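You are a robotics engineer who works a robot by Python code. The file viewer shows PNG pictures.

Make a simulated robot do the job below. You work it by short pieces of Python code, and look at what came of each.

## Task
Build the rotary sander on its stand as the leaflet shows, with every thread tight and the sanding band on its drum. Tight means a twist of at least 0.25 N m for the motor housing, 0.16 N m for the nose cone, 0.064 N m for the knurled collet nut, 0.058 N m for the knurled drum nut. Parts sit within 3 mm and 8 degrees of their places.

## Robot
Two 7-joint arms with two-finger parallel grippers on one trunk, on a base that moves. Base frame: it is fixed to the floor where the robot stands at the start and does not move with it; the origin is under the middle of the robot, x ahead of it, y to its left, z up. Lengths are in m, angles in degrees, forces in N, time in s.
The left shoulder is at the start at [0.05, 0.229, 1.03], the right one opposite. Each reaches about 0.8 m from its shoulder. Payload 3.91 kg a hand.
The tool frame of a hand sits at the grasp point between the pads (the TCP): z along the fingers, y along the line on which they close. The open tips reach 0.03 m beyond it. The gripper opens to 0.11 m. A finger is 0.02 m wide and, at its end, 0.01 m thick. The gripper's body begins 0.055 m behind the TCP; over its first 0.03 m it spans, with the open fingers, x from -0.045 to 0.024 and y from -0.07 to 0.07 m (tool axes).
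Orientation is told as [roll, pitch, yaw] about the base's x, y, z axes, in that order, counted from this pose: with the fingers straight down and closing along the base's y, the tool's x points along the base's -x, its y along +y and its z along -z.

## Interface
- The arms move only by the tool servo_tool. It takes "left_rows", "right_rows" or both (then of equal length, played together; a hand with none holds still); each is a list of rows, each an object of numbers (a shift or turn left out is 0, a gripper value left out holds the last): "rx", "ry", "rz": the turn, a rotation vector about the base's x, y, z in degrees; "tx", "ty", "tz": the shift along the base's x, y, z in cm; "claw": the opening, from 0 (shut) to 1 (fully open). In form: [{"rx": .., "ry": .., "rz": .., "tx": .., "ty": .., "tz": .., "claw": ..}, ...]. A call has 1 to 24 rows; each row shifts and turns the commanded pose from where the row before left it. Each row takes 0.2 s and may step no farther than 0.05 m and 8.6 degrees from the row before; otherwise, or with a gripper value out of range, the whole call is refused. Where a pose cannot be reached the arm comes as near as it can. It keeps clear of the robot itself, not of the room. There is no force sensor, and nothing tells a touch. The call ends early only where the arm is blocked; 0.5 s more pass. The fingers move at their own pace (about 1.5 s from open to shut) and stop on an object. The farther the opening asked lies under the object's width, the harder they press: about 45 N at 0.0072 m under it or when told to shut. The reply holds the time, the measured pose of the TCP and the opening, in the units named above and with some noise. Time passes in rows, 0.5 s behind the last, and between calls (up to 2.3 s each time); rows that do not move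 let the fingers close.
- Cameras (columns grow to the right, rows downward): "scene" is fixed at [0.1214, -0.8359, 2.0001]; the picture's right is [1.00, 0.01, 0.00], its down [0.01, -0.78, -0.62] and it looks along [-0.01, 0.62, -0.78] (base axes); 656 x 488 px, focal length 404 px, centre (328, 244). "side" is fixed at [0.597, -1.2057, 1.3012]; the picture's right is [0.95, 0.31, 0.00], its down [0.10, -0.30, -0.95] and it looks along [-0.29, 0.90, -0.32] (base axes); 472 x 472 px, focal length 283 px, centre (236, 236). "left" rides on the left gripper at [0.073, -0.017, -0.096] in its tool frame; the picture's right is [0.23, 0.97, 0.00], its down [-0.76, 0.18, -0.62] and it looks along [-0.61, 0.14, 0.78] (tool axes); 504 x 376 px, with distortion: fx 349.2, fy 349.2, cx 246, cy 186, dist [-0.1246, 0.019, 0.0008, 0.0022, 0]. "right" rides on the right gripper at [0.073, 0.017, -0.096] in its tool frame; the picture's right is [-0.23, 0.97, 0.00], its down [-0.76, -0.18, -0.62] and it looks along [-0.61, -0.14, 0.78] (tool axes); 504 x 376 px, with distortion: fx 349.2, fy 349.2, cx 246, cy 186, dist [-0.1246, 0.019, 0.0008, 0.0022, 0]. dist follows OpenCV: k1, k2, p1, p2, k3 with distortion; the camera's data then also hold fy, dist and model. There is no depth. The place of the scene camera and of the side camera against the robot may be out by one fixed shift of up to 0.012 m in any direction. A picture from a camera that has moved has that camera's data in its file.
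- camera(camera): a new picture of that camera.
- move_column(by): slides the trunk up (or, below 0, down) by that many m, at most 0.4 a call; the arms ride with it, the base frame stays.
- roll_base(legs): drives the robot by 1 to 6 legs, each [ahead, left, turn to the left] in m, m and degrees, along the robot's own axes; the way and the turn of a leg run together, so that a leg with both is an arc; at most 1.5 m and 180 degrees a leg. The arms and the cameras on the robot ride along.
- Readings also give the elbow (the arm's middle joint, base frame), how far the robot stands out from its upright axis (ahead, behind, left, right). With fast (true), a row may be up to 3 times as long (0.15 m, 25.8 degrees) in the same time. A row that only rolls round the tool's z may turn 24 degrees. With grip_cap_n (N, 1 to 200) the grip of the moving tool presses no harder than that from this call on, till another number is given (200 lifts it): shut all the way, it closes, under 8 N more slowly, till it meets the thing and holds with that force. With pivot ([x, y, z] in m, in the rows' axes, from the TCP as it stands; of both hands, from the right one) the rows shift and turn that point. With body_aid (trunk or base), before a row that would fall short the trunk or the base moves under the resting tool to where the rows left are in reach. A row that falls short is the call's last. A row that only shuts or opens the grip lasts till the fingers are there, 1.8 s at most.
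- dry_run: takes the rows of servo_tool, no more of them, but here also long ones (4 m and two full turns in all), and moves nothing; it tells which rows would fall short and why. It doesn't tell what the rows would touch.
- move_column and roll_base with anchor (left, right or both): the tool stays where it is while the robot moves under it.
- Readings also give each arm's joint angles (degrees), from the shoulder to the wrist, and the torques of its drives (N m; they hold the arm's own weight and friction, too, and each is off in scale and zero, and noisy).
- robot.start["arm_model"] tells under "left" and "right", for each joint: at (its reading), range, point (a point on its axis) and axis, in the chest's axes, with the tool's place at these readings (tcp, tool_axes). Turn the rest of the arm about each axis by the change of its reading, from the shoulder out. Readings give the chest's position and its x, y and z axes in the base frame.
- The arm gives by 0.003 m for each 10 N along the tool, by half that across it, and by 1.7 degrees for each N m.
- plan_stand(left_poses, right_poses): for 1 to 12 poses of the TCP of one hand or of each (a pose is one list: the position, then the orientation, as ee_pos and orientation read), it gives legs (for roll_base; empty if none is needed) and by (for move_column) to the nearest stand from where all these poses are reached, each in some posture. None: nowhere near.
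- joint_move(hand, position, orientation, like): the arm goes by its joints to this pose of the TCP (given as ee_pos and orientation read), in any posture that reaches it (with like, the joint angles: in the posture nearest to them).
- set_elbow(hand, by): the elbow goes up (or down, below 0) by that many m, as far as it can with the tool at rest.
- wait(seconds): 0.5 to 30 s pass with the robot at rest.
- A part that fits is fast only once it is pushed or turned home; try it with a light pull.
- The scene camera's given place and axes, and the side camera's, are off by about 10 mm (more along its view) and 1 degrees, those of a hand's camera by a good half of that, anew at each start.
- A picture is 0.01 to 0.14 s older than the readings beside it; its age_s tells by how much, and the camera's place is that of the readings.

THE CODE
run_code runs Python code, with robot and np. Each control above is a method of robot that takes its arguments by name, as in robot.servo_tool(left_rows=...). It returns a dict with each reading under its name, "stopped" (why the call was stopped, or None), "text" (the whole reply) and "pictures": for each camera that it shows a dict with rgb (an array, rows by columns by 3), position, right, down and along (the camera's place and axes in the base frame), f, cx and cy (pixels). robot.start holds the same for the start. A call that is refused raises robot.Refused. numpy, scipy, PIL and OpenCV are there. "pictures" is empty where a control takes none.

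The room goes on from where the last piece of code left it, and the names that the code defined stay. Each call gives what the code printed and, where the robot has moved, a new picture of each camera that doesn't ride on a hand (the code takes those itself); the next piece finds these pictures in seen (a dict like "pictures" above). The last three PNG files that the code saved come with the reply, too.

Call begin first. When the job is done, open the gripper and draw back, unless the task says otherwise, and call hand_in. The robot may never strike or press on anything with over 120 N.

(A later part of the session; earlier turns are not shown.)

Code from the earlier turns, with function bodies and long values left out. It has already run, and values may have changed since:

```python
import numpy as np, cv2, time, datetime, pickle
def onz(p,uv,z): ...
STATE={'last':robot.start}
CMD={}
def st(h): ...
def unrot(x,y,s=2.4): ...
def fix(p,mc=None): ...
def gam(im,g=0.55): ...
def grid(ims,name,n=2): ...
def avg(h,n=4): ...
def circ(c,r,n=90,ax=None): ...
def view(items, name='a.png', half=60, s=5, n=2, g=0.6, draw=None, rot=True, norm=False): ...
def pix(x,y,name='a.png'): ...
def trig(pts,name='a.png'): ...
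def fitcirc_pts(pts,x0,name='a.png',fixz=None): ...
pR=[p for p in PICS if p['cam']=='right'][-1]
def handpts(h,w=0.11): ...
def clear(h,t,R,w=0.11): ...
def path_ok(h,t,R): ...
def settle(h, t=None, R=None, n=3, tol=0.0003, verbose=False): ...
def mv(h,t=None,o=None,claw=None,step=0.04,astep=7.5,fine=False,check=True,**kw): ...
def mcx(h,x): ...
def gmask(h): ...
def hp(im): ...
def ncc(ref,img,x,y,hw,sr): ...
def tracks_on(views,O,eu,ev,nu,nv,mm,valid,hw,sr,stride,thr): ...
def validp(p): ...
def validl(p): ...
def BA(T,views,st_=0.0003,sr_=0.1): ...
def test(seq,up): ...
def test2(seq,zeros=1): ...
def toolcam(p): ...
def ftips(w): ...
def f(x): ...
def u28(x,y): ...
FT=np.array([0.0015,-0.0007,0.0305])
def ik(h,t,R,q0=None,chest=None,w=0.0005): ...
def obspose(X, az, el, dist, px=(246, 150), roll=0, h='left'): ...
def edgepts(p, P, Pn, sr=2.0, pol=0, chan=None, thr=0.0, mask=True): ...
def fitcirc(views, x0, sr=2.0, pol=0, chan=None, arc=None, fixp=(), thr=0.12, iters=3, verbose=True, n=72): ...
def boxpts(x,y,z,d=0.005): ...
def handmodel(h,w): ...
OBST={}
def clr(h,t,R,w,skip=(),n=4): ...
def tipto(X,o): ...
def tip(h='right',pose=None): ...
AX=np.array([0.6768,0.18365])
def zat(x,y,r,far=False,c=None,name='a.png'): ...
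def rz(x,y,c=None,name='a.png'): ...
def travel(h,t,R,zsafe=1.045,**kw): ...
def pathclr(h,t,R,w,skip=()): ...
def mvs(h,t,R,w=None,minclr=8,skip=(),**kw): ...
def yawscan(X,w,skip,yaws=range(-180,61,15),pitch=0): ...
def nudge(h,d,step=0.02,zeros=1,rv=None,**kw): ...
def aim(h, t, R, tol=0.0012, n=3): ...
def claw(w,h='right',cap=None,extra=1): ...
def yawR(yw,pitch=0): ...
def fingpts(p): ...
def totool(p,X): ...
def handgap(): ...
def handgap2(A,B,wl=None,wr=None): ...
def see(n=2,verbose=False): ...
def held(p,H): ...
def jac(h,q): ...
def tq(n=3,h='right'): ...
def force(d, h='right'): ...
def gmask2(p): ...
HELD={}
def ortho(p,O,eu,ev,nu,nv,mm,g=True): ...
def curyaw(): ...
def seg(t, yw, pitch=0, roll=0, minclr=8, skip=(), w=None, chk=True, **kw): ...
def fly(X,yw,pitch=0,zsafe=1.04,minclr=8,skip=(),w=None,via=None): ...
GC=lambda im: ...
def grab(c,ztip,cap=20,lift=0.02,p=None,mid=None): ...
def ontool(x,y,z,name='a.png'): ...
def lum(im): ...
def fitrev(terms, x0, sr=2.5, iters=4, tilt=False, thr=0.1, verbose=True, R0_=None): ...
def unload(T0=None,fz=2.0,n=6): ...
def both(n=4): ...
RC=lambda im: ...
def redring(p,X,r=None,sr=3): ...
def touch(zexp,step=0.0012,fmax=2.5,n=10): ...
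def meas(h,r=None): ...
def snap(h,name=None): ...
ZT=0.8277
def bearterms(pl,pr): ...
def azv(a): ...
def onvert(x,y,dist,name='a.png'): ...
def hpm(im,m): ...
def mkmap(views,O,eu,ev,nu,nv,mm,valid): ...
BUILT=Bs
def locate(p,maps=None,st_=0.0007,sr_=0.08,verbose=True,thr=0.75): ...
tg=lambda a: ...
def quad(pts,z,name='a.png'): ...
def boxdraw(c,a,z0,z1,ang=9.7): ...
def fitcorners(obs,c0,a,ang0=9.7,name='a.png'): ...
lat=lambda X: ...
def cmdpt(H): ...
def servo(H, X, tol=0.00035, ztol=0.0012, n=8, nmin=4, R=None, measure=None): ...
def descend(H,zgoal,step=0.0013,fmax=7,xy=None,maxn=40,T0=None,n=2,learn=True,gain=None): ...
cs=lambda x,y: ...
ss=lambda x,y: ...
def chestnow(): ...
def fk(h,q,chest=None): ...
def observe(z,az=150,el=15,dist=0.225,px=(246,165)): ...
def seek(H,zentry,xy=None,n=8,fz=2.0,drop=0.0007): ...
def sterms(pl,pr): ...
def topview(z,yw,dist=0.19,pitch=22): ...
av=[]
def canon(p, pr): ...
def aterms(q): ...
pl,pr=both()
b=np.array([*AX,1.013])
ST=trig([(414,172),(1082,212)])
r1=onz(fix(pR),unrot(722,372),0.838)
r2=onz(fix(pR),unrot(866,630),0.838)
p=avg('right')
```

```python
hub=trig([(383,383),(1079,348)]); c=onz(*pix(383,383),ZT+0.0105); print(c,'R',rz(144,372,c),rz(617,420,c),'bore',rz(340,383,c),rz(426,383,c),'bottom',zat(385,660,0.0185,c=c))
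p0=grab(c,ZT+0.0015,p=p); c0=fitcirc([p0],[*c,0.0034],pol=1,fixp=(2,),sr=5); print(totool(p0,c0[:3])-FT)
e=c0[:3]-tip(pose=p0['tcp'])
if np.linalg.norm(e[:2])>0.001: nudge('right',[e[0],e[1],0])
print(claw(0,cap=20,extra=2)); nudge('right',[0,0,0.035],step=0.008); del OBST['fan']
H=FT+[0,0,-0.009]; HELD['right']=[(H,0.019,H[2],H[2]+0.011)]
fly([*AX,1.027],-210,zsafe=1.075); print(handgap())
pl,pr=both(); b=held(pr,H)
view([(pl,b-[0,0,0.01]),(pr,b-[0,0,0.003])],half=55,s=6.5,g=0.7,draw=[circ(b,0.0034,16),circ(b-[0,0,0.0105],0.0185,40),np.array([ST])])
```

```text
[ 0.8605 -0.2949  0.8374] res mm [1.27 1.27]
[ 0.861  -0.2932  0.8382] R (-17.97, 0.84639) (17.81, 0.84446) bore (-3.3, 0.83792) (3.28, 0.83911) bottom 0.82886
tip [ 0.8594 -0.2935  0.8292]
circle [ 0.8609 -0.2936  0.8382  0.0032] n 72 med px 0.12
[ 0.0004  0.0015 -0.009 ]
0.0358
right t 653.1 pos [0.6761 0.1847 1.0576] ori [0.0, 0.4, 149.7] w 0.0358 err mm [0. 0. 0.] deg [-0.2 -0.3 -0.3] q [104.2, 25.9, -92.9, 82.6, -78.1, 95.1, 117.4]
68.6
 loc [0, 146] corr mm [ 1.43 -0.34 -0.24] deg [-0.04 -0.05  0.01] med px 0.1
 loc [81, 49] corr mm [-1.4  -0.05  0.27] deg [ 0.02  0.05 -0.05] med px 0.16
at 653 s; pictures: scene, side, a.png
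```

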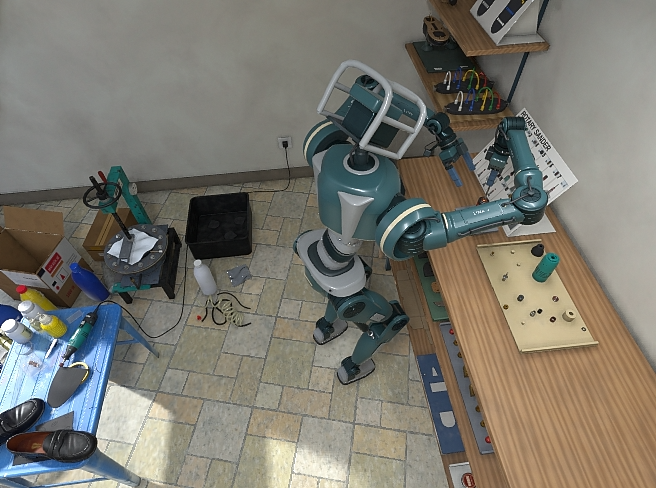

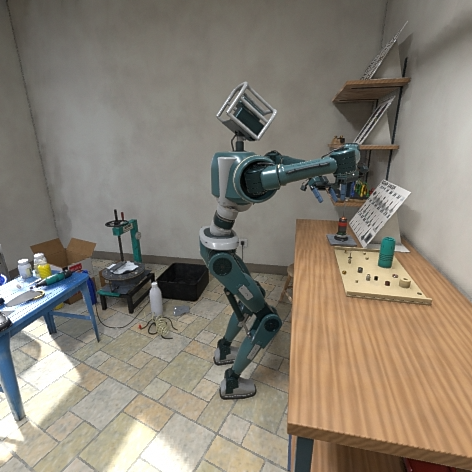

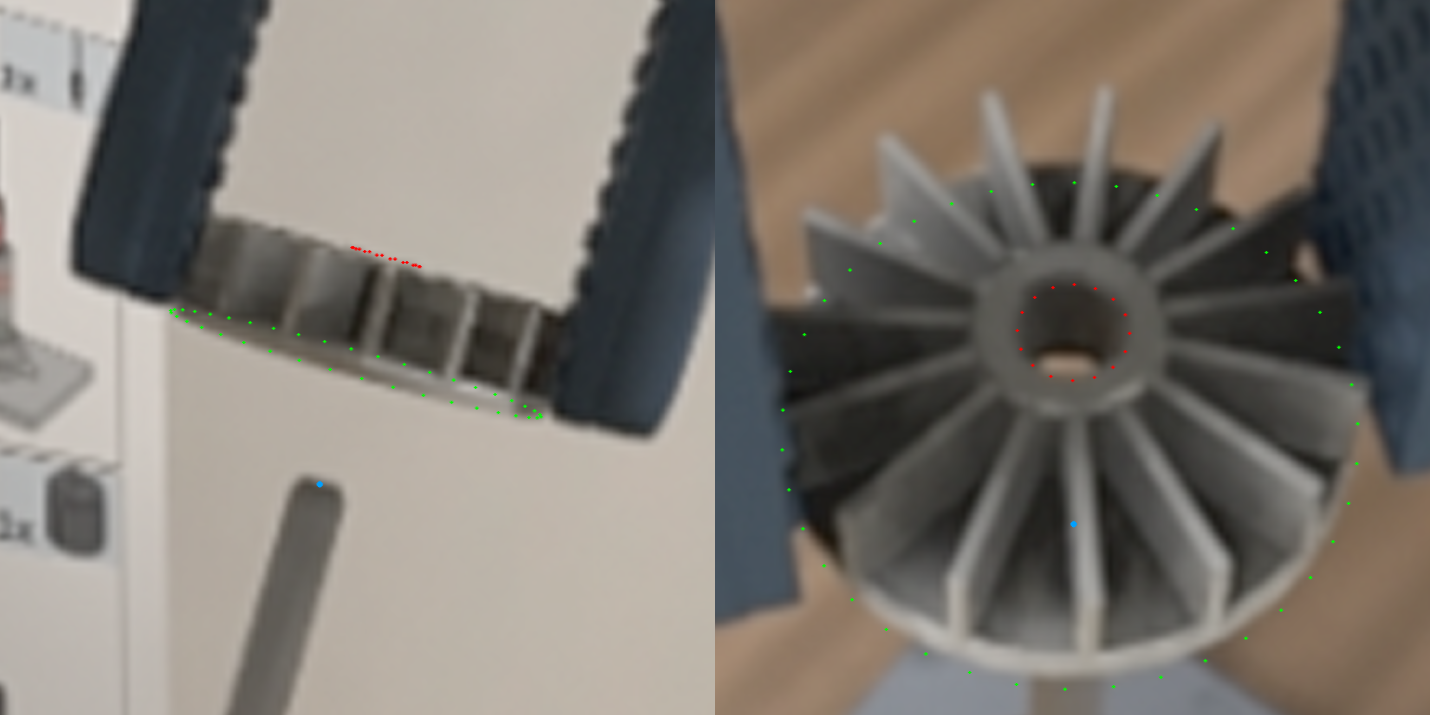

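```python
c=fitcirc([pr],[*onz(*pix(1070,325),b[2]-0.0004),0.0033],pol=1,fixp=(2,),arc=(60,180)); H=totool(pr,c[:3]); print(H-FT); Hb=H+[0,0,0.0102]
p=servo(Hb,[ST[0],ST[1],ST[2]+0.003],R=yawR(-210),n=6)
p=descend(Hb,ST[2]-0.007,fmax=3,xy=ST[:2])
pl,pr=both(2); b=held(pr,H)
view([(pl,b-[0,0,0.005]),(pr,b-[0,0,0.003])],half=45,s=5,g=0.7)
```

```text
circle [0.6748 0.1846 1.0364 0.0033] n 41 med px 0.13
[-0.0005 -0.     -0.0086]
  err [ 1.59 -0.8  -9.37]  err [0.49 0.27 0.08]  err [ 0.6  -0.99 -0.01]  err [ 0.89 -0.21  0.53]  err [ 0.7  -0.16  0.16]  err [-0.05 -0.42  0.59]
  at [0.23 0.42] z 1.01604 lag 0.0 F [0. 0. 0.] w 0.0358
  at [0.15 0.42] z 1.01504 lag 0.3 F [ 0.   0.  -0.1] w 0.0358
  at [-0.45  0.35] z 1.01357 lag 0.1 F [-0.   0.2 -0.2] w 0.0358
  at [0.65 0.54] z 1.01222 lag 0.1 F [-0.  -0.  -0.3] w 0.0358
  at [ 0.01 -0.32] z 1.01083 lag -0.0 F [ 0.   0.1 -0.1] w 0.0358
  at [ 0.07 -0.27] z 1.0098 lag 0.3 F [-0.   0.2 -0.5] w 0.0358
  at [-1.14  0.66] z 1.00867 lag 0.4 F [-0.1  0.   0.1] w 0.0358
  at [0.13 0.76] z 1.00776 lag 0.8 F [-0.   0.1  0.3] w 0.0358
  at [-0.04  0.72] z 1.00563 lag -0.0 F [ 0.1  0.1 -0.2] w 0.0358
  reached
 loc [0, 152] corr mm [ 1.45 -0.43 -0.22] deg [-0.04 -0.06  0.  ] med px 0.11
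 loc [88, 41] corr mm [-1.39 -1.03  1.12] deg [0.08 0.05 0.02] med px 0.15
at 666 s; pictures: scene, side, a.png
```

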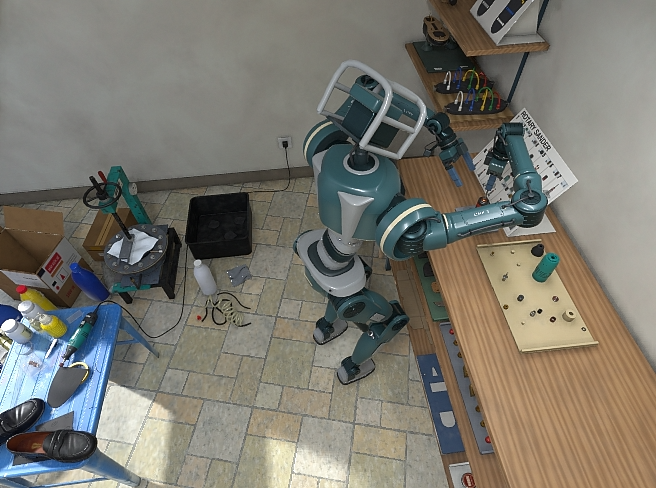

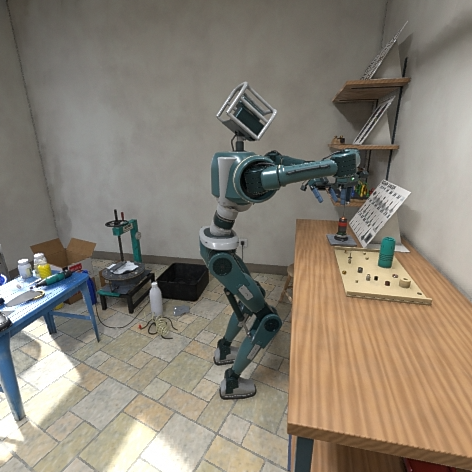

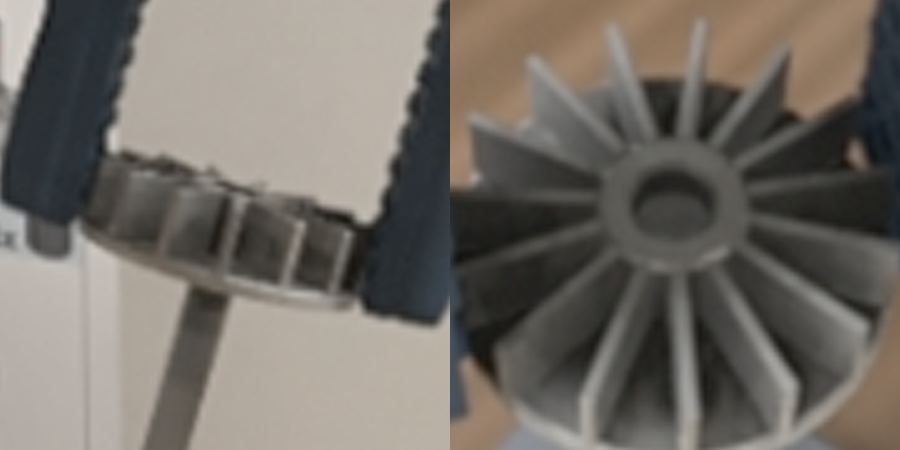

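```python
print(handgap2(meas('left'),tipto([*AX,0.945],yawR(-210))))
p=descend(Hb,0.951,fmax=3,step=0.005)
p=descend(Hb,0.94,fmax=9,step=0.0013)
pl,pr=both(2); b=held(pr,H)
view([(pl,b-[0,0,0.005]),(pr,b-[0,0,0.003])],half=55,s=5,g=0.7)
```

```text
46.8
  at [-0.38  0.85] z 1.00572 lag 0.0 F [0. 0. 0.] w 0.0358
  at [-0.5   0.45] z 1.00075 lag 0.0 F [ 0.2  0.2 -0.3] w 0.0358
  at [-0.55 -0.45] z 0.99538 lag -0.3 F [-0.1  0.2 -0.4] w 0.0358
  at [-0.5  -0.42] z 0.99031 lag -0.4 F [ 0.1  0.  -0.3] w 0.0358
  at [-0.54  0.73] z 0.9854 lag -0.3 F [ 0.1  0.3 -0. ] w 0.0358
  at [0.42 0.07] z 0.98004 lag -0.7 F [ 0.1  0.4 -0.3] w 0.0358
  at [-0.61  0.09] z 0.97601 lag 0.3 F [0.1 0.2 0.1] w 0.0358
  at [-0.57  0.16] z 0.9712 lag 0.5 F [ 0.   0.3 -0.4] w 0.0358
  at [-0.6   0.26] z 0.9668 lag 1.1 F [ 0.1  0.3 -0.5] w 0.0358
  at [-0.56  0.21] z 0.96174 lag 1.0 F [ 0.1  0.1 -0. ] w 0.0358
  at [-0.56 -0.89] z 0.95681 lag 1.1 F [ 0.2  0.1 -0.2] w 0.0358
  at [-0.54 -0.88] z 0.95164 lag 0.9 F [0.1 0.1 0. ] w 0.0358
  at [-0.61 -0.85] z 0.94652 lag 0.8 F [0.1 0.2 0.2] w 0.0358
  reached
  at [-0.56 -0.81] z 0.94669 lag 0.0 F [0. 0. 0.] w 0.0358
  at [-0.49 -0.8 ] z 0.94531 lag -0.1 F [ 0.2  0.2 -0.4] w 0.0358
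  at [-0.63  0.25] z 0.9451 lag 1.0 F [-0.  -0.2 -2.4] w 0.0358
  at [-0.64  0.3 ] z 0.94513 lag 2.3 F [ 0.1 -0.  -4.9] w 0.0358
  at [0.08 0.6 ] z 0.94513 lag 3.6 F [ 0.5  0.2 -8.3] w 0.0358
  at [-0.23  0.08] z 0.94506 lag 4.9 F [  0.4  -0.  -10.3] w 0.0358
  blocked
 loc [0, 114] corr mm [-0.31  1.09  0.42] deg [-0.01 -0.05  0.06] med px 0.11
 loc [108, 20] corr mm [-1.39 -0.15  0.85] deg [-0.05  0.06 -0.01] med px 0.16
at 686 s; pictures: scene, side, a.png
```

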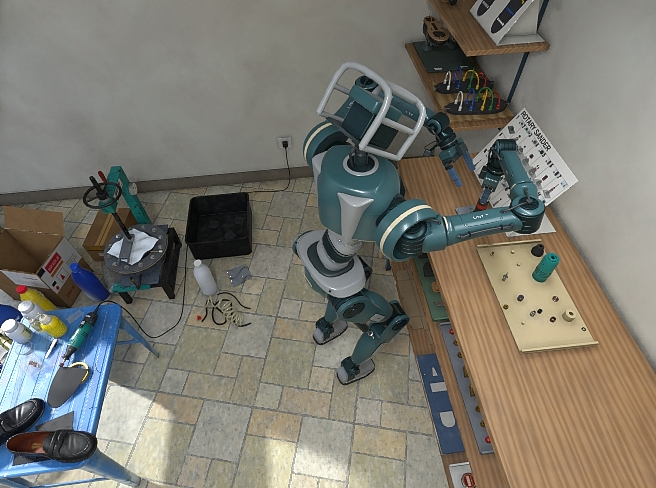

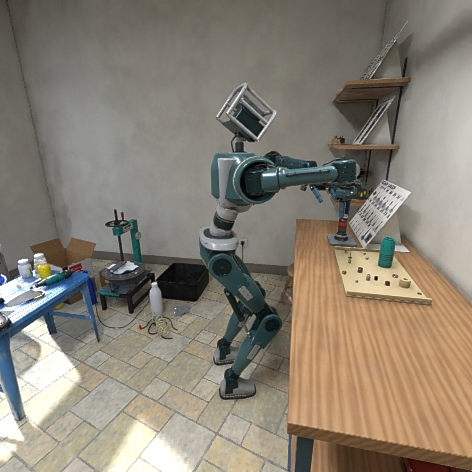

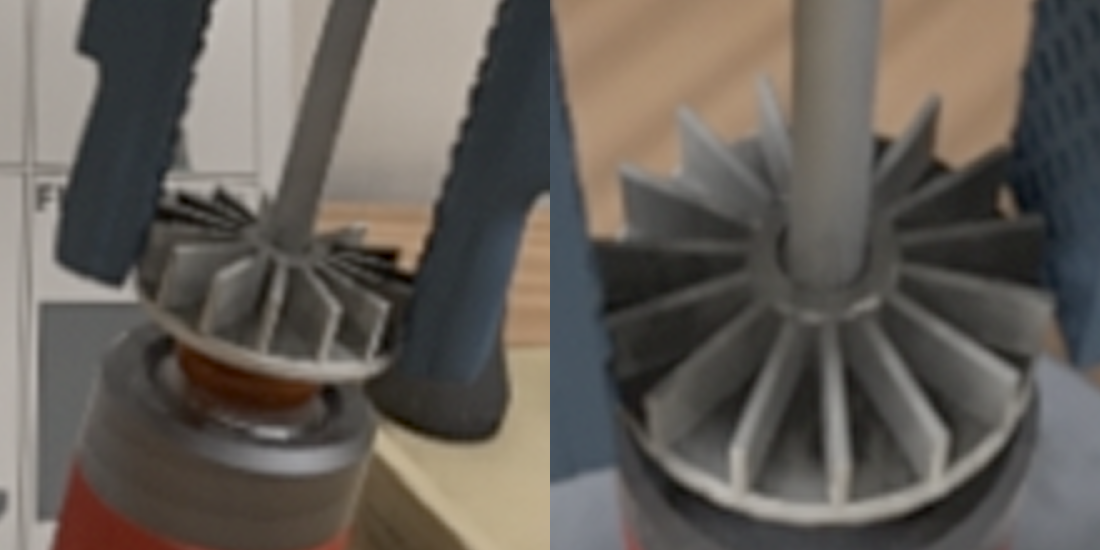

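```python
unload(fz=0.5); claw(0.05,extra=2); HELD['right']=[]; nudge('right',[0,0,0.09],step=0.015); BUILT.append((0.0185,0.945,0.956))
pl,pr=both(2); view([(pl,[*AX,0.98]),(pr,[*AX,0.98])],'b.png',half=70,s=3,g=0.7,draw=[np.array([ST])])
fly([0.8345,-0.0835,0.965],-180,zsafe=1.065,w=0.066)
p=avg('right'); view([(p,[0.8345,-0.0835,0.925])],half=90,s=4.5,g=0.8,draw=[fingpts(p)])
```

```text
unload F [  0.4   0.  -10.2]
  unload F [ 0.1  0.  -6.4]
  unload F [ 0.1 -0.  -2.7]
  unload F [-0.1 -0.   0. ]
 loc [0, 147] corr mm [-0.01  0.77 -1.18] deg [ 0.02  0.02 -0.  ] med px 0.1
 loc [78, 3] corr mm [-1.78 -0.26  0.02] deg [-0.03  0.13 -0.03] med px 0.15
right t 700.0 pos [ 0.8335 -0.0834  0.9939] ori [0.2, 0.1, -179.7] w 0.0659 err mm [0. 0. 0.] deg [-0.2 -0.1  0.3] q [99.9, 60.2, -98.4, 77.7, -85.5, 91.3, 47.0]
at 700 s; pictures: scene, side, b.png, a.png
```

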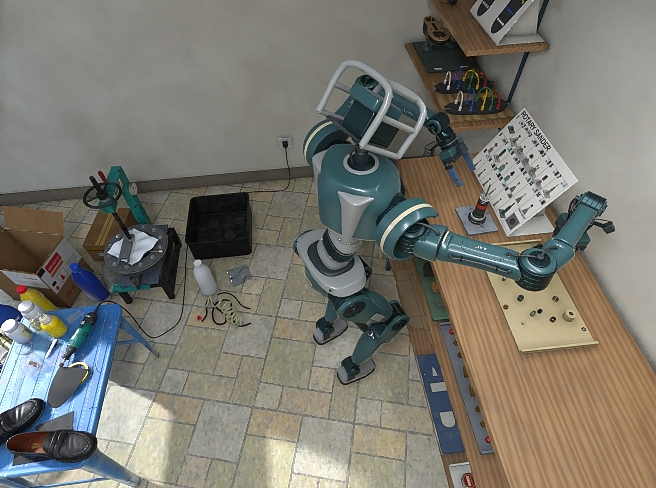

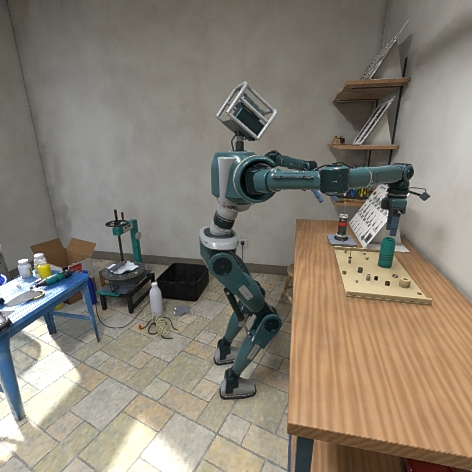

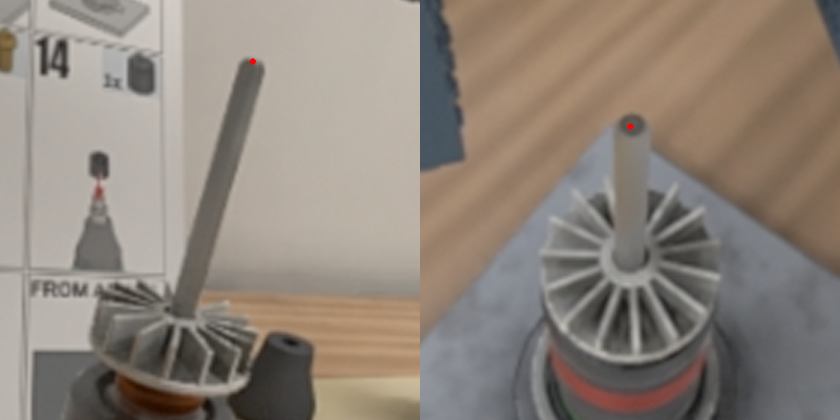

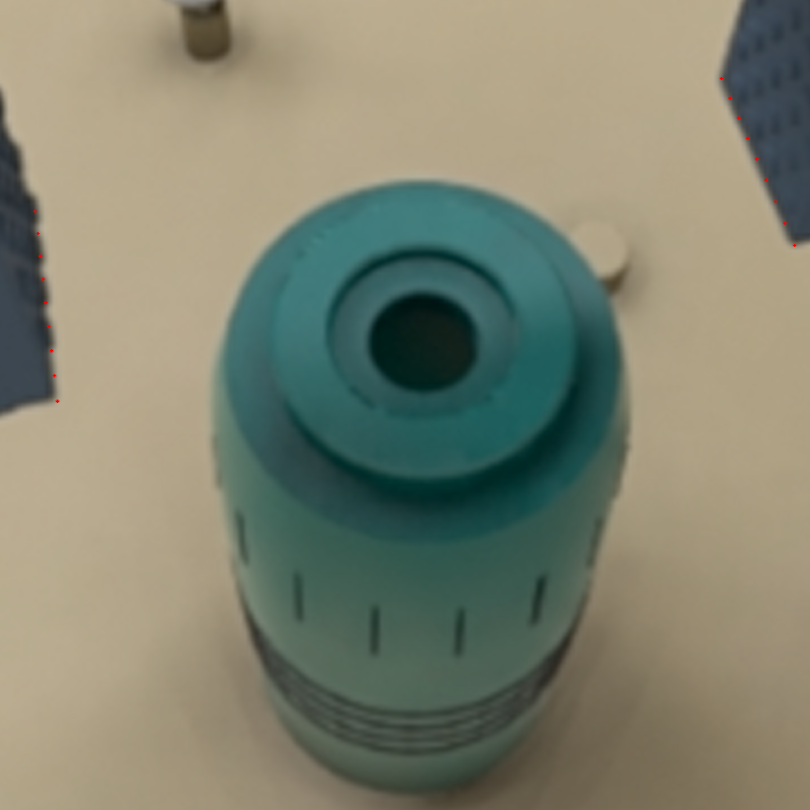

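```python
c=fitcirc([p],[*onz(*pix(424,329),0.9408),0.0102],pol=0,fixp=(2,),sr=3,arc=(60,180)); print(rz(273,335,c),rz(578,335,c),'R',rz(214,420,c),rz(631,420,c),'hole',rz(370,342,c),rz(478,342,c),'floor',zat(424,293,0.0058,True,c),'shoulder',zat(420,541,0.021,c=c),'bottom',zat(410,794,0.024,c=c),'rings',zat(412,712,0.024,c=c),zat(412,750,0.024,c=c))
p0=grab(c,0.9408-0.034,p=p)
view([(toolcam(p0),FT-[0,0,0.02])],half=110,s=3.2,g=0.8,draw=[circ(FT-[0,0,0.034],0.0102,24),circ(FT-[0,0,0.034],0.016,30)])
```

```text
circle [ 0.8339 -0.0817  0.9408  0.01  ] n 43 med px 0.13
(-15.32, 0.94529) (15.66, 0.94881) R (-22.8, 0.93208) (22.99, 0.93766) hole (-5.43, 0.93901) (5.83, 0.94035) floor 0.93868 shoulder 0.93784 bottom 0.82795 rings 0.88123 0.85924
tip [ 0.8338 -0.0824  0.9085]
at 702 s; pictures: scene, side, a.png
```

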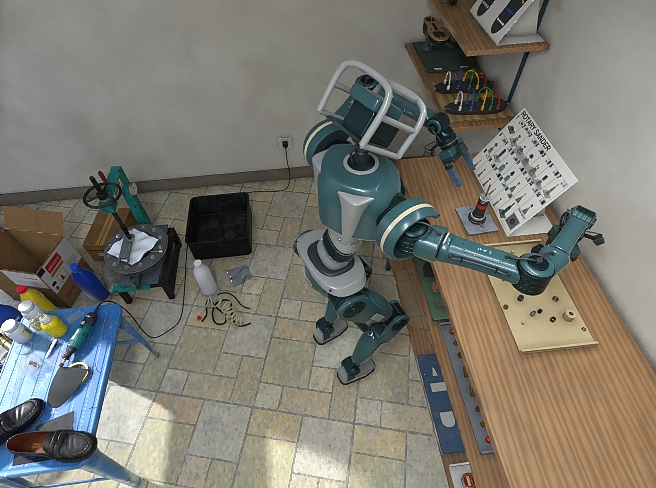

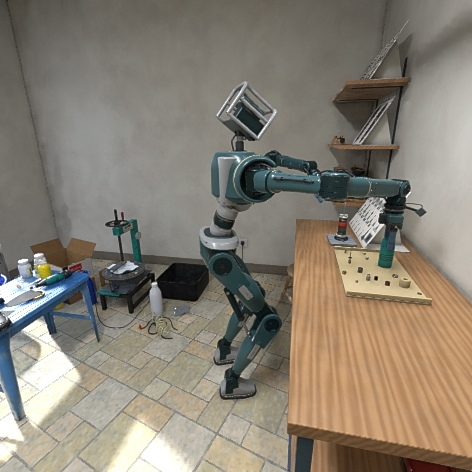

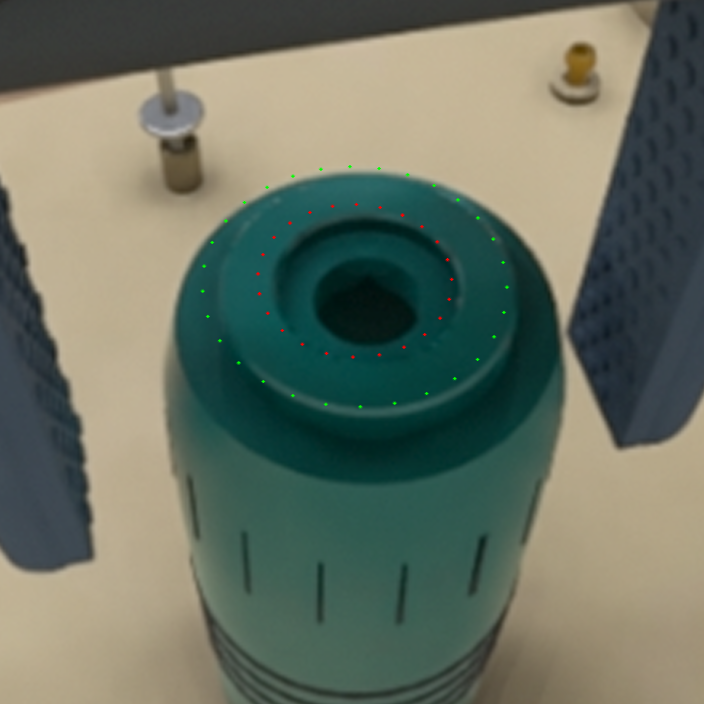

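```python
import inspect
print(OBST.keys())
print(BUILT, HELD)
st('right')
p=avg('right',2)
from PIL import Image
Image.fromarray(np.clip(p['rgb'],0,255).astype(np.uint8)).resize((1008,752),Image.LANCZOS).save('a.png')
print(p.keys())
```

```text
dict_keys(['housing', 'arm', 'nose', 'mandrel', 'collet', 'bearA', 'dnut', 'cnut', 'chuck', 'drum', 'band', 'washer', 'peg1', 'peg2', 'stack', 'peg3', 'spindle', 'rim0', 'rim1', 'rim2', 'rim3', 'rim4', 'rim5', 'rim6', 'rim7', 'rim8', 'rim9', 'rim10', 'rim11', 'rim12', 'rim13', 'rim14', 'rim15', 'rim16', 'rim17', 'rim18', 'rim19', 'rim20', 'rim21', 'rim22', 'rim23', 'rim24', 'rim25', 'rim26', 'rim27', 'rim28', 'rim29', 'rim30', 'rim31', 'rim32', 'rim33', 'rim34', 'rim35', 'rim36', 'rim37', 'rim38', 'rim39'])
[(0.033, 0.8333, 0.8433), (0.026, 0.849, 0.857), (0.022, 0.85, 0.868), (0.0195, 0.867, 0.9345), (0.004, 0.93, 1.015), (0.011, 0.93, 0.946), (0.0185, 0.945, 0.956)] {'right': []}
right t 702.3 pos [ 0.8326 -0.0823  0.9398] ori [0.1, 0.2, -179.7] w 0.0659 err mm [-0.3 -0.4  2.3] deg [-0.1 -0.2  0.3] q [93.8, 60.5, -99.5, 78.4, -87.1, 84.4, 47.4]
dict_keys(['position', 'right', 'down', 'along', 'f', 'cx', 'cy', 'fy', 'dist', 'model', 'age_s', 'rgb', 'read', 'w', 'tcp', 'cam', 'id'])
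at 702 s; pictures: a.png
```

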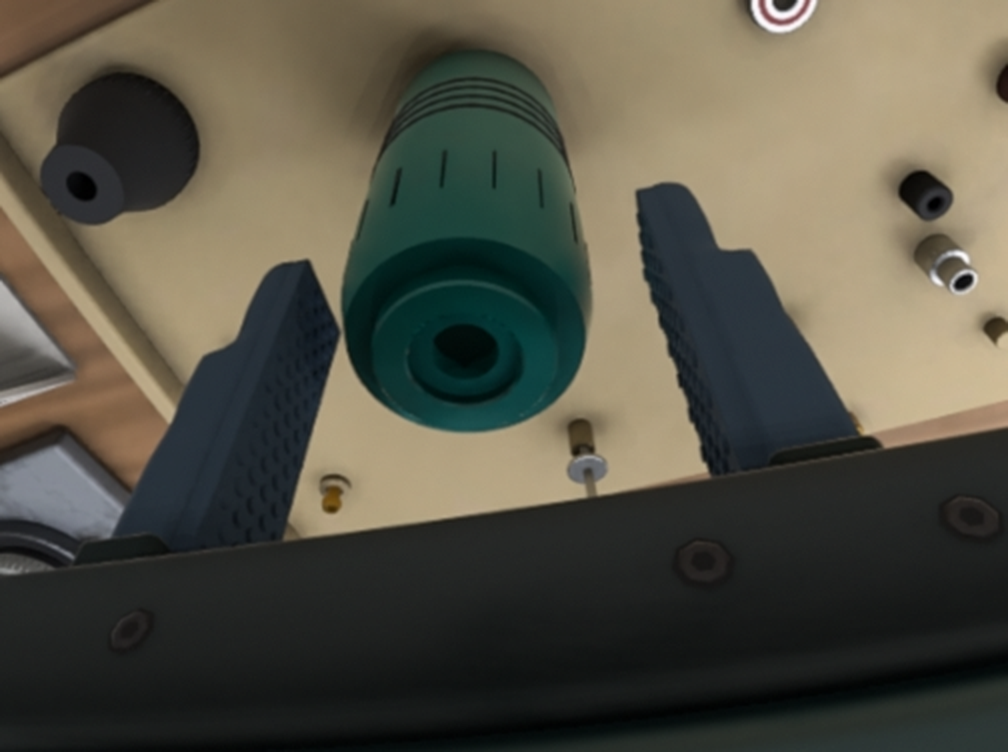

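```python
print(OBST['housing'])
t,R=meas('right')
print(t,R, p['tcp'] if not isinstance(p['tcp'],tuple) else p['tcp'])
c=OBST['housing']
for r0,z0 in [(0.0156,0.9408),(0.0101,0.9408)]:
    try:
        f=fitcirc([p],(c[0],c[1],z0,r0),sr=4,fixp=(2,))
        print(f)
        x=f[0] if isinstance(f,tuple) else f
        print('tool',totool(p,np.array(x[:3]))*1000)
    except Exception as e: print('err',e)
print(fingpts(p))
```

```text
(np.float64(0.8340952065348225), np.float64(-0.0829209890140526), 0.0255, np.float64(0.9408184406322286))
[ 0.8326 -0.0823  0.9398] [[ 1.      0.0052  0.0035]
 [ 0.0052 -1.     -0.0017]
 [ 0.0035  0.0017 -1.    ]] (array([ 0.8322, -0.083 ,  0.939 ]), array([[ 1.    ,  0.0038,  0.0036],
       [ 0.0038, -1.    , -0.0024],
       [ 0.0036,  0.0025, -1.    ]]))
circle [ 0.8338 -0.0807  0.9408  0.0163] n 59 med px 0.28
[ 0.8338 -0.0807  0.9408  0.0162]
tool [ 1.6201 -2.3497 -1.754 ]
circle [ 0.8341 -0.0809  0.9408  0.0097] n 55 med px 0.1
[ 0.8341 -0.0809  0.9408  0.0097]
tool [ 1.9047 -2.1282 -1.7525]
[[ 0.824  -0.0486  0.9084]
 [ 0.8264 -0.0486  0.9084]
 [ 0.8288 -0.0486  0.9084]
 [ 0.8313 -0.0486  0.9085]
 [ 0.8337 -0.0486  0.9085]
 [ 0.8361 -0.0485  0.9085]
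 [ 0.8385 -0.0485  0.9085]
 [ 0.841  -0.0485  0.9085]
 [ 0.8434 -0.0485  0.9085]
 [ 0.8242 -0.1163  0.9086]
 [ 0.8267 -0.1163  0.9086]
 [ 0.8291 -0.1163  0.9086]
 [ 0.8315 -0.1163  0.9086]
 [ 0.8339 -0.1163  0.9086]
 [ 0.8364 -0.1162  0.9086]
 [ 0.8388 -0.1162  0.9087]
 [ 0.8412 -0.1162  0.9087]
 [ 0.8436 -0.1162  0.9087]]
at 702 s; pictures: none, as the robot has not moved
```

```python
R=meas('right')[1]
nudge('right',R@np.array([0.0002,-0.0016,0]))
T0=tq(4); STATE['T0']=T0
claw(0.0,cap=25,extra=2)
st('right')
print(force(tq()-T0))
p1=avg('right',2)
nudge('right',[0,0,0.02],step=0.007)
st('right')
print(force(tq()-T0))
p=avg('right',2)
im=np.hstack([np.clip(q['rgb'],0,255).astype(np.uint8) for q in (p1,p)])
Image.fromarray(im).resize((1512,564),Image.LANCZOS).save('a.png')
```

```text
right t 706.1 pos [ 0.8319 -0.083   0.9385] ori [0.2, 0.1, -179.7] w 0.0462 err mm [-1.2 -2.7  1. ] deg [-0.2 -0.1  0.3] q [93.8, 60.3, -99.4, 78.3, -87.1, 84.4, 47.6]
[ 0.0556  0.1482 -0.2472]
right t 708.2 pos [ 0.8338 -0.0806  0.9584] ori [0.2, 0.1, -179.7] w 0.0462 err mm [ 0.7 -0.3  0.9] deg [-0.2 -0.1  0.3] q [95.6, 60.2, -98.5, 78.1, -86.8, 87.1, 47.5]
[0.0545 0.0519 0.6688]
at 709 s; pictures: scene, side, a.png
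```

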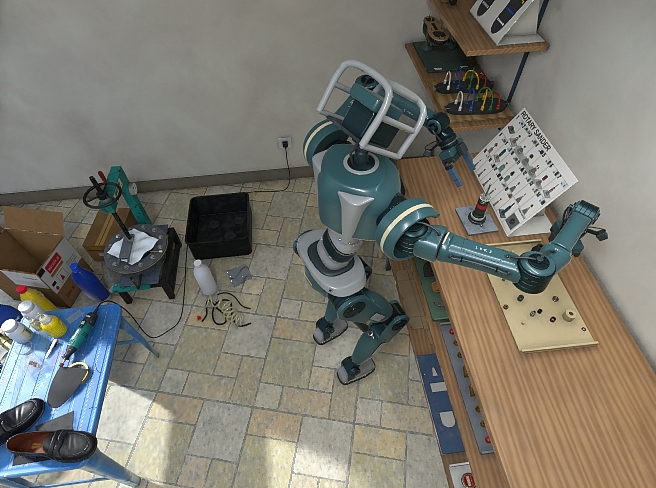

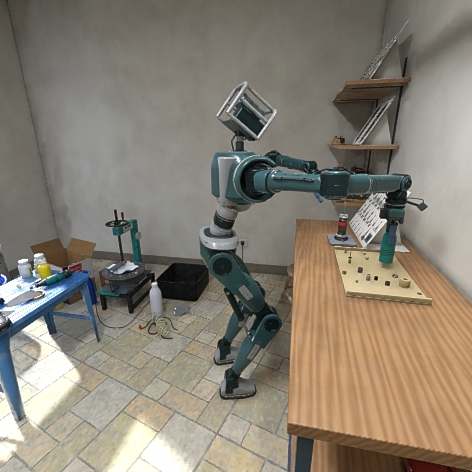

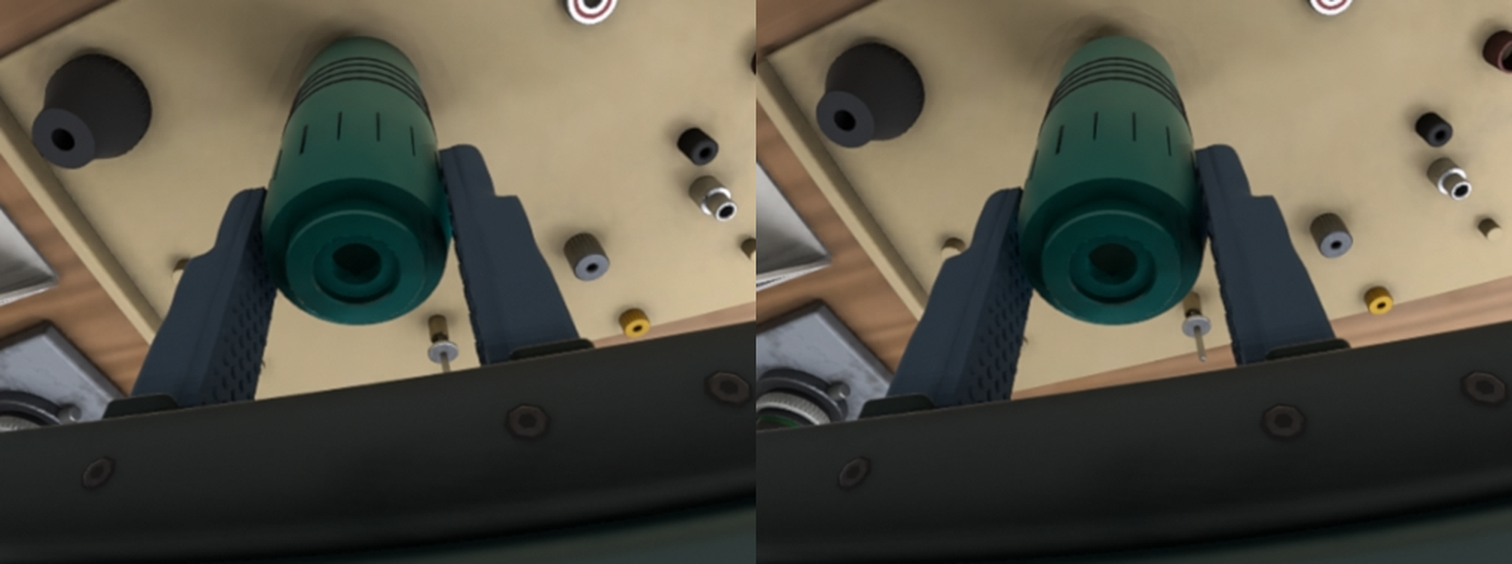

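```python
del OBST['housing']
t,R=meas('right')
print(curyaw(), CMD['right'])
for (tt,yw) in [((t[0],t[1],1.05),-180),((t[0],t[1],1.15),-180),((0.74,0.05,1.15),-195),((AX[0],AX[1],1.15),-210),((AX[0],AX[1],1.135),-210),((AX[0],AX[1],1.15),-180),((AX[0],AX[1],1.15),-120),((AX[0],AX[1],1.15),0),((AX[0],AX[1],0.97),-210)]:
    print(tt,yw,ik('right',np.array(tt),yawR(yw)))
print(robot.start['arm_model']['right'])
```

```text
-179.7003490670909 [array([ 0.8331, -0.0803,  0.9575]), array([[ 1.,  0.,  0.],
       [ 0., -1.,  0.],
       [ 0.,  0., -1.]])]
(np.float64(0.833785765944805), np.float64(-0.08069905424374157), 1.05) -180 (array([104.7568,  58.4777, -95.5648,  74.6686, -84.4222,  98.8043,  46.3042]), np.float64(1.3197112568602744e-05))
(np.float64(0.833785765944805), np.float64(-0.08069905424374157), 1.15) -180 (array([114.5634,  52.5668, -93.7315,  64.8473, -83.0147, 110.6001,  43.1187]), np.float64(3.6269253320840766e-05))
(0.74, 0.05, 1.15) -195 (array([115.2104,  43.5051, -93.1786,  81.5777, -73.6388, 106.569 ,  85.015 ]), np.float64(3.860156967146389e-05))
(np.float64(0.6768), np.float64(0.18365), 1.15) -210 (array([115.1497,  22.8714, -94.1887,  73.7513, -69.1614, 101.7832, 112.2529]), np.float64(6.0162021339604804e-05))
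(np.float64(0.6768), np.float64(0.18365), 1.135) -210 (array([113.7857,  23.6095, -94.4967,  75.5886, -70.0571, 100.2779, 112.983 ]), np.float64(6.060199465880711e-05))
(np.float64(0.6768), np.float64(0.18365), 1.15) -180 (array([113.5441,  22.9366, -91.5442,  73.7374, -71.0343, 103.218 ,  82.7797]), np.float64(4.268345394570532e-05))
(np.float64(0.6768), np.float64(0.18365), 1.15) -120 (array([111.008 ,  22.8996, -87.3656,  73.7257, -73.9856, 105.5136,  23.5301]), np.float64(5.292600178139743e-05))
(np.float64(0.6768), np.float64(0.18365), 1.15) 0 (array([107.6544,  22.6214, -81.816 ,  73.7693, -77.91  , 108.6215, -95.6244]), np.float64(0.00015312875489867101))
(np.float64(0.6768), np.float64(0.18365), 0.97) -210 (array([ 96.5669,  27.3596, -97.4367,  85.548 , -83.8369,  86.0798, 117.6571]), np.float64(7.238515486168568e-05))
{'at': [115.65, 40.41, -75.28, 101.42, -62.2, 115.16, -110.03], 'range': [[-66.0, 170.0], [-23.0, 147.0], [-147.0, 147.0], [2.0, 144.0], [-164.0, 164.0], [-115.0, 115.0], [-172.0, 172.0]], 'point': [[0.05, -0.1646, 0.0], [0.05, -0.229, 0.0], [0.1138, -0.2893, 0.0306], [0.2719, -0.4152, 0.1122], [0.3169, -0.3434, 0.1614], [0.3802, -0.1699, 0.2482], [0.3802, -0.1699, 0.1932]], 'axis': [[0.0, -1.0, 0.0], [0.4328, 0.0, -0.9015], [0.6864, -0.6482, 0.3296], [-0.5671, -0.1935, 0.8006], [0.3103, 0.8502, 0.4252], [-0.9394, 0.3429, 0.0], [0.0001, 0.0001, -1.0]], 'slides': [False, False, False, False, False, False, False], 'tcp': [0.3803, -0.1699, 0.0582], 'tool_axes': [[-1.0, 0.0004, -0.0001], [0.0004, 1.0, 0.0001], [0.0001, 0.0001, -1.0]]}
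at 709 s; pictures: none, as the robot has not moved
```

```python
t,R=meas('right')
seg(np.array([t[0],t[1],1.06]),-180,chk=False)
seg(np.array([0.76,0.06,1.142]),-200,chk=False)
st('right')
seg(np.array([AX[0]+0.001,AX[1]+0.001,1.142]),-210,chk=False)
st('right'); print(handgap())
Htop=np.array([0.0017,-0.0007,-0.0018]); Hbot=Htop+np.array([0,0,0.113])
HELD['right']=[(Htop,0.0255,-0.114,0.001)]
pl=avg('left',3); pr=avg('right',3)
im=np.hstack([np.clip(q['rgb'],0,255).astype(np.uint8) for q in (pl,pr)])
Image.fromarray(im).resize((1764,658),Image.LANCZOS).save('a.png')
```

```text
right t 712.0 pos [0.756  0.0588 1.1438] ori [-0.1, 0.0, 160.4] w 0.0462 err mm [-4.  -1.2  1.8] deg [ 0.1 -0.   0.4] q [112.8, 41.3, -92.0, 77.4, -75.8, 106.3, 87.7]
right t 713.4 pos [0.6753 0.1819 1.1423] ori [-0.2, -0.1, 150.3] w 0.0462 err mm [-2.5 -2.7  0.3] deg [ 0.2 -0.   0.3] q [111.9, 23.7, -90.5, 75.8, -72.4, 102.5, 113.8]
105.1
at 713 s; pictures: scene, side, a.png
```

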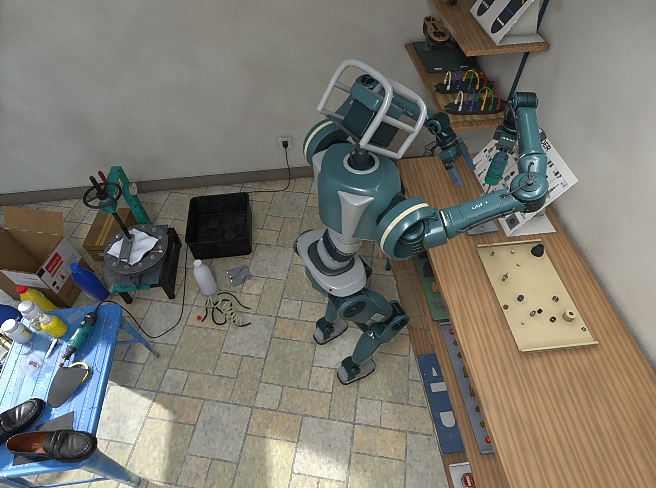

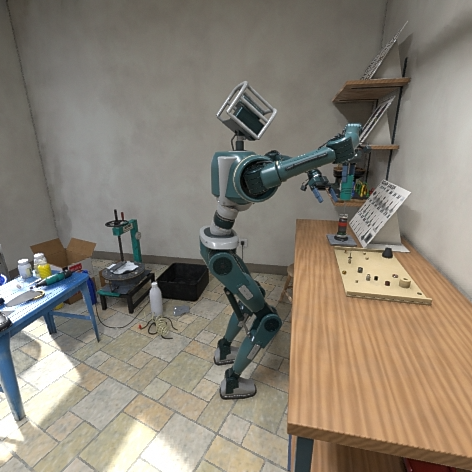

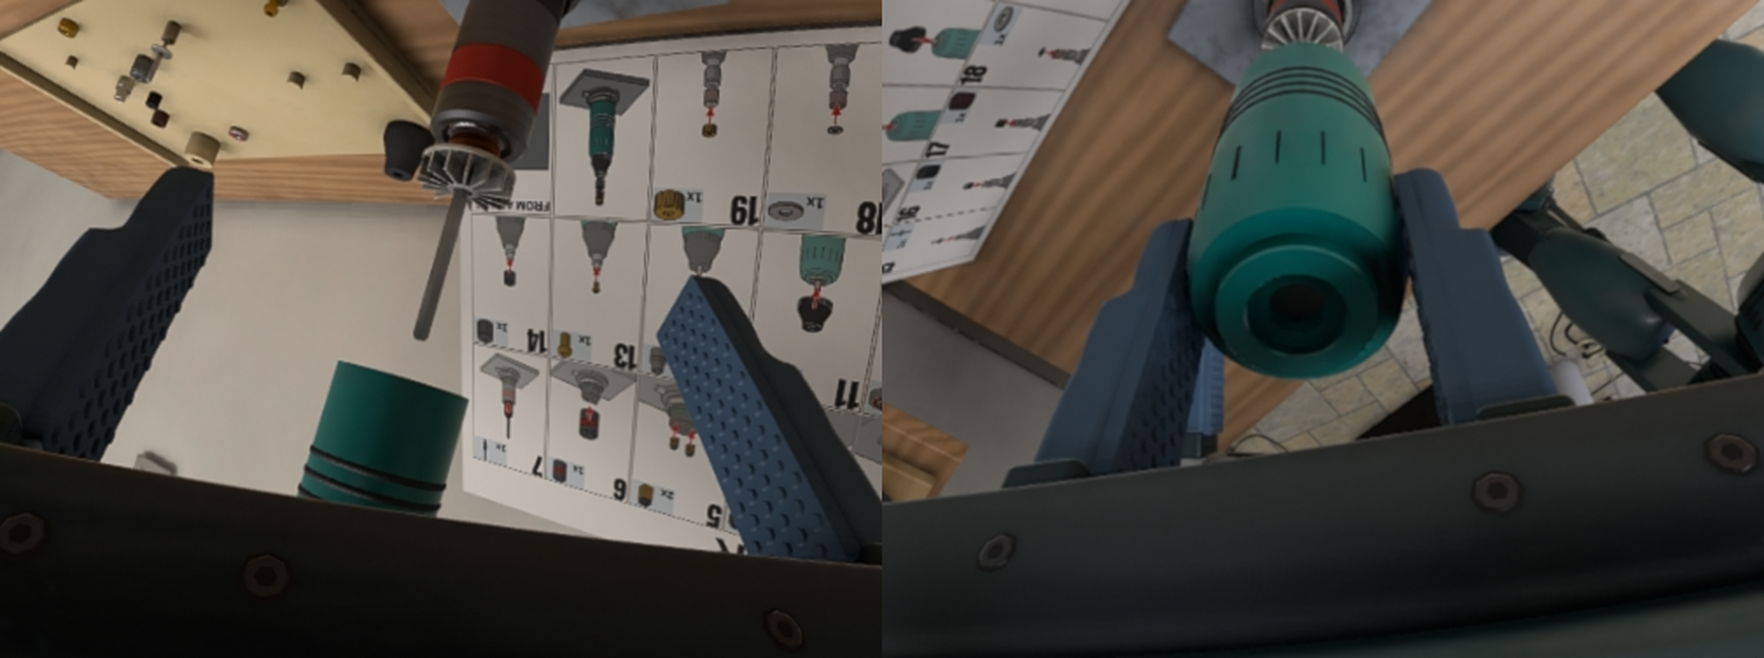

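```python
nudge('right',[0,0,-0.03],step=0.015)
nudge('right',[0,0,-0.033],step=0.015)
observe(0.96,el=12,dist=0.225)
st('right'); print(handgap())
pl,pr=both()
print(held(pr,Hbot),held(pr,Htop))
im=np.hstack([np.clip(q['rgb'],0,255).astype(np.uint8) for q in (pl,pr)])
Image.fromarray(im).resize((1764,658),Image.LANCZOS).save('a.png')
```

```text
left t 716.1 pos [0.5922 0.2438 0.9896] ori [-8.8, -44.0, -30.0] w 0.1101 err mm [0. 0. 0.] deg [ 0.  -0.1  0.1] q [93.9, 34.4, -99.4, 106.7, -88.2, 37.3, -172.1]
right t 716.1 pos [0.6757 0.1853 1.0794] ori [-0.1, 0.0, 150.4] w 0.0462 err mm [-2.1  0.7  0.4] deg [ 0.1 -0.   0.4] q [106.4, 25.6, -92.8, 81.1, -76.1, 96.3, 115.7]
101.2
 loc [43, 117] corr mm [ 0.27  0.37 -1.31] deg [ 0.03 -0.01 -0.01] med px 0.15
 loc [59, 55] corr mm [-0.44 -0.48 -0.12] deg [0.03 0.01 0.01] med px 0.13
[0.6762 0.1848 0.9686] [0.6763 0.1844 1.0816]
at 716 s; pictures: scene, side, a.png
```

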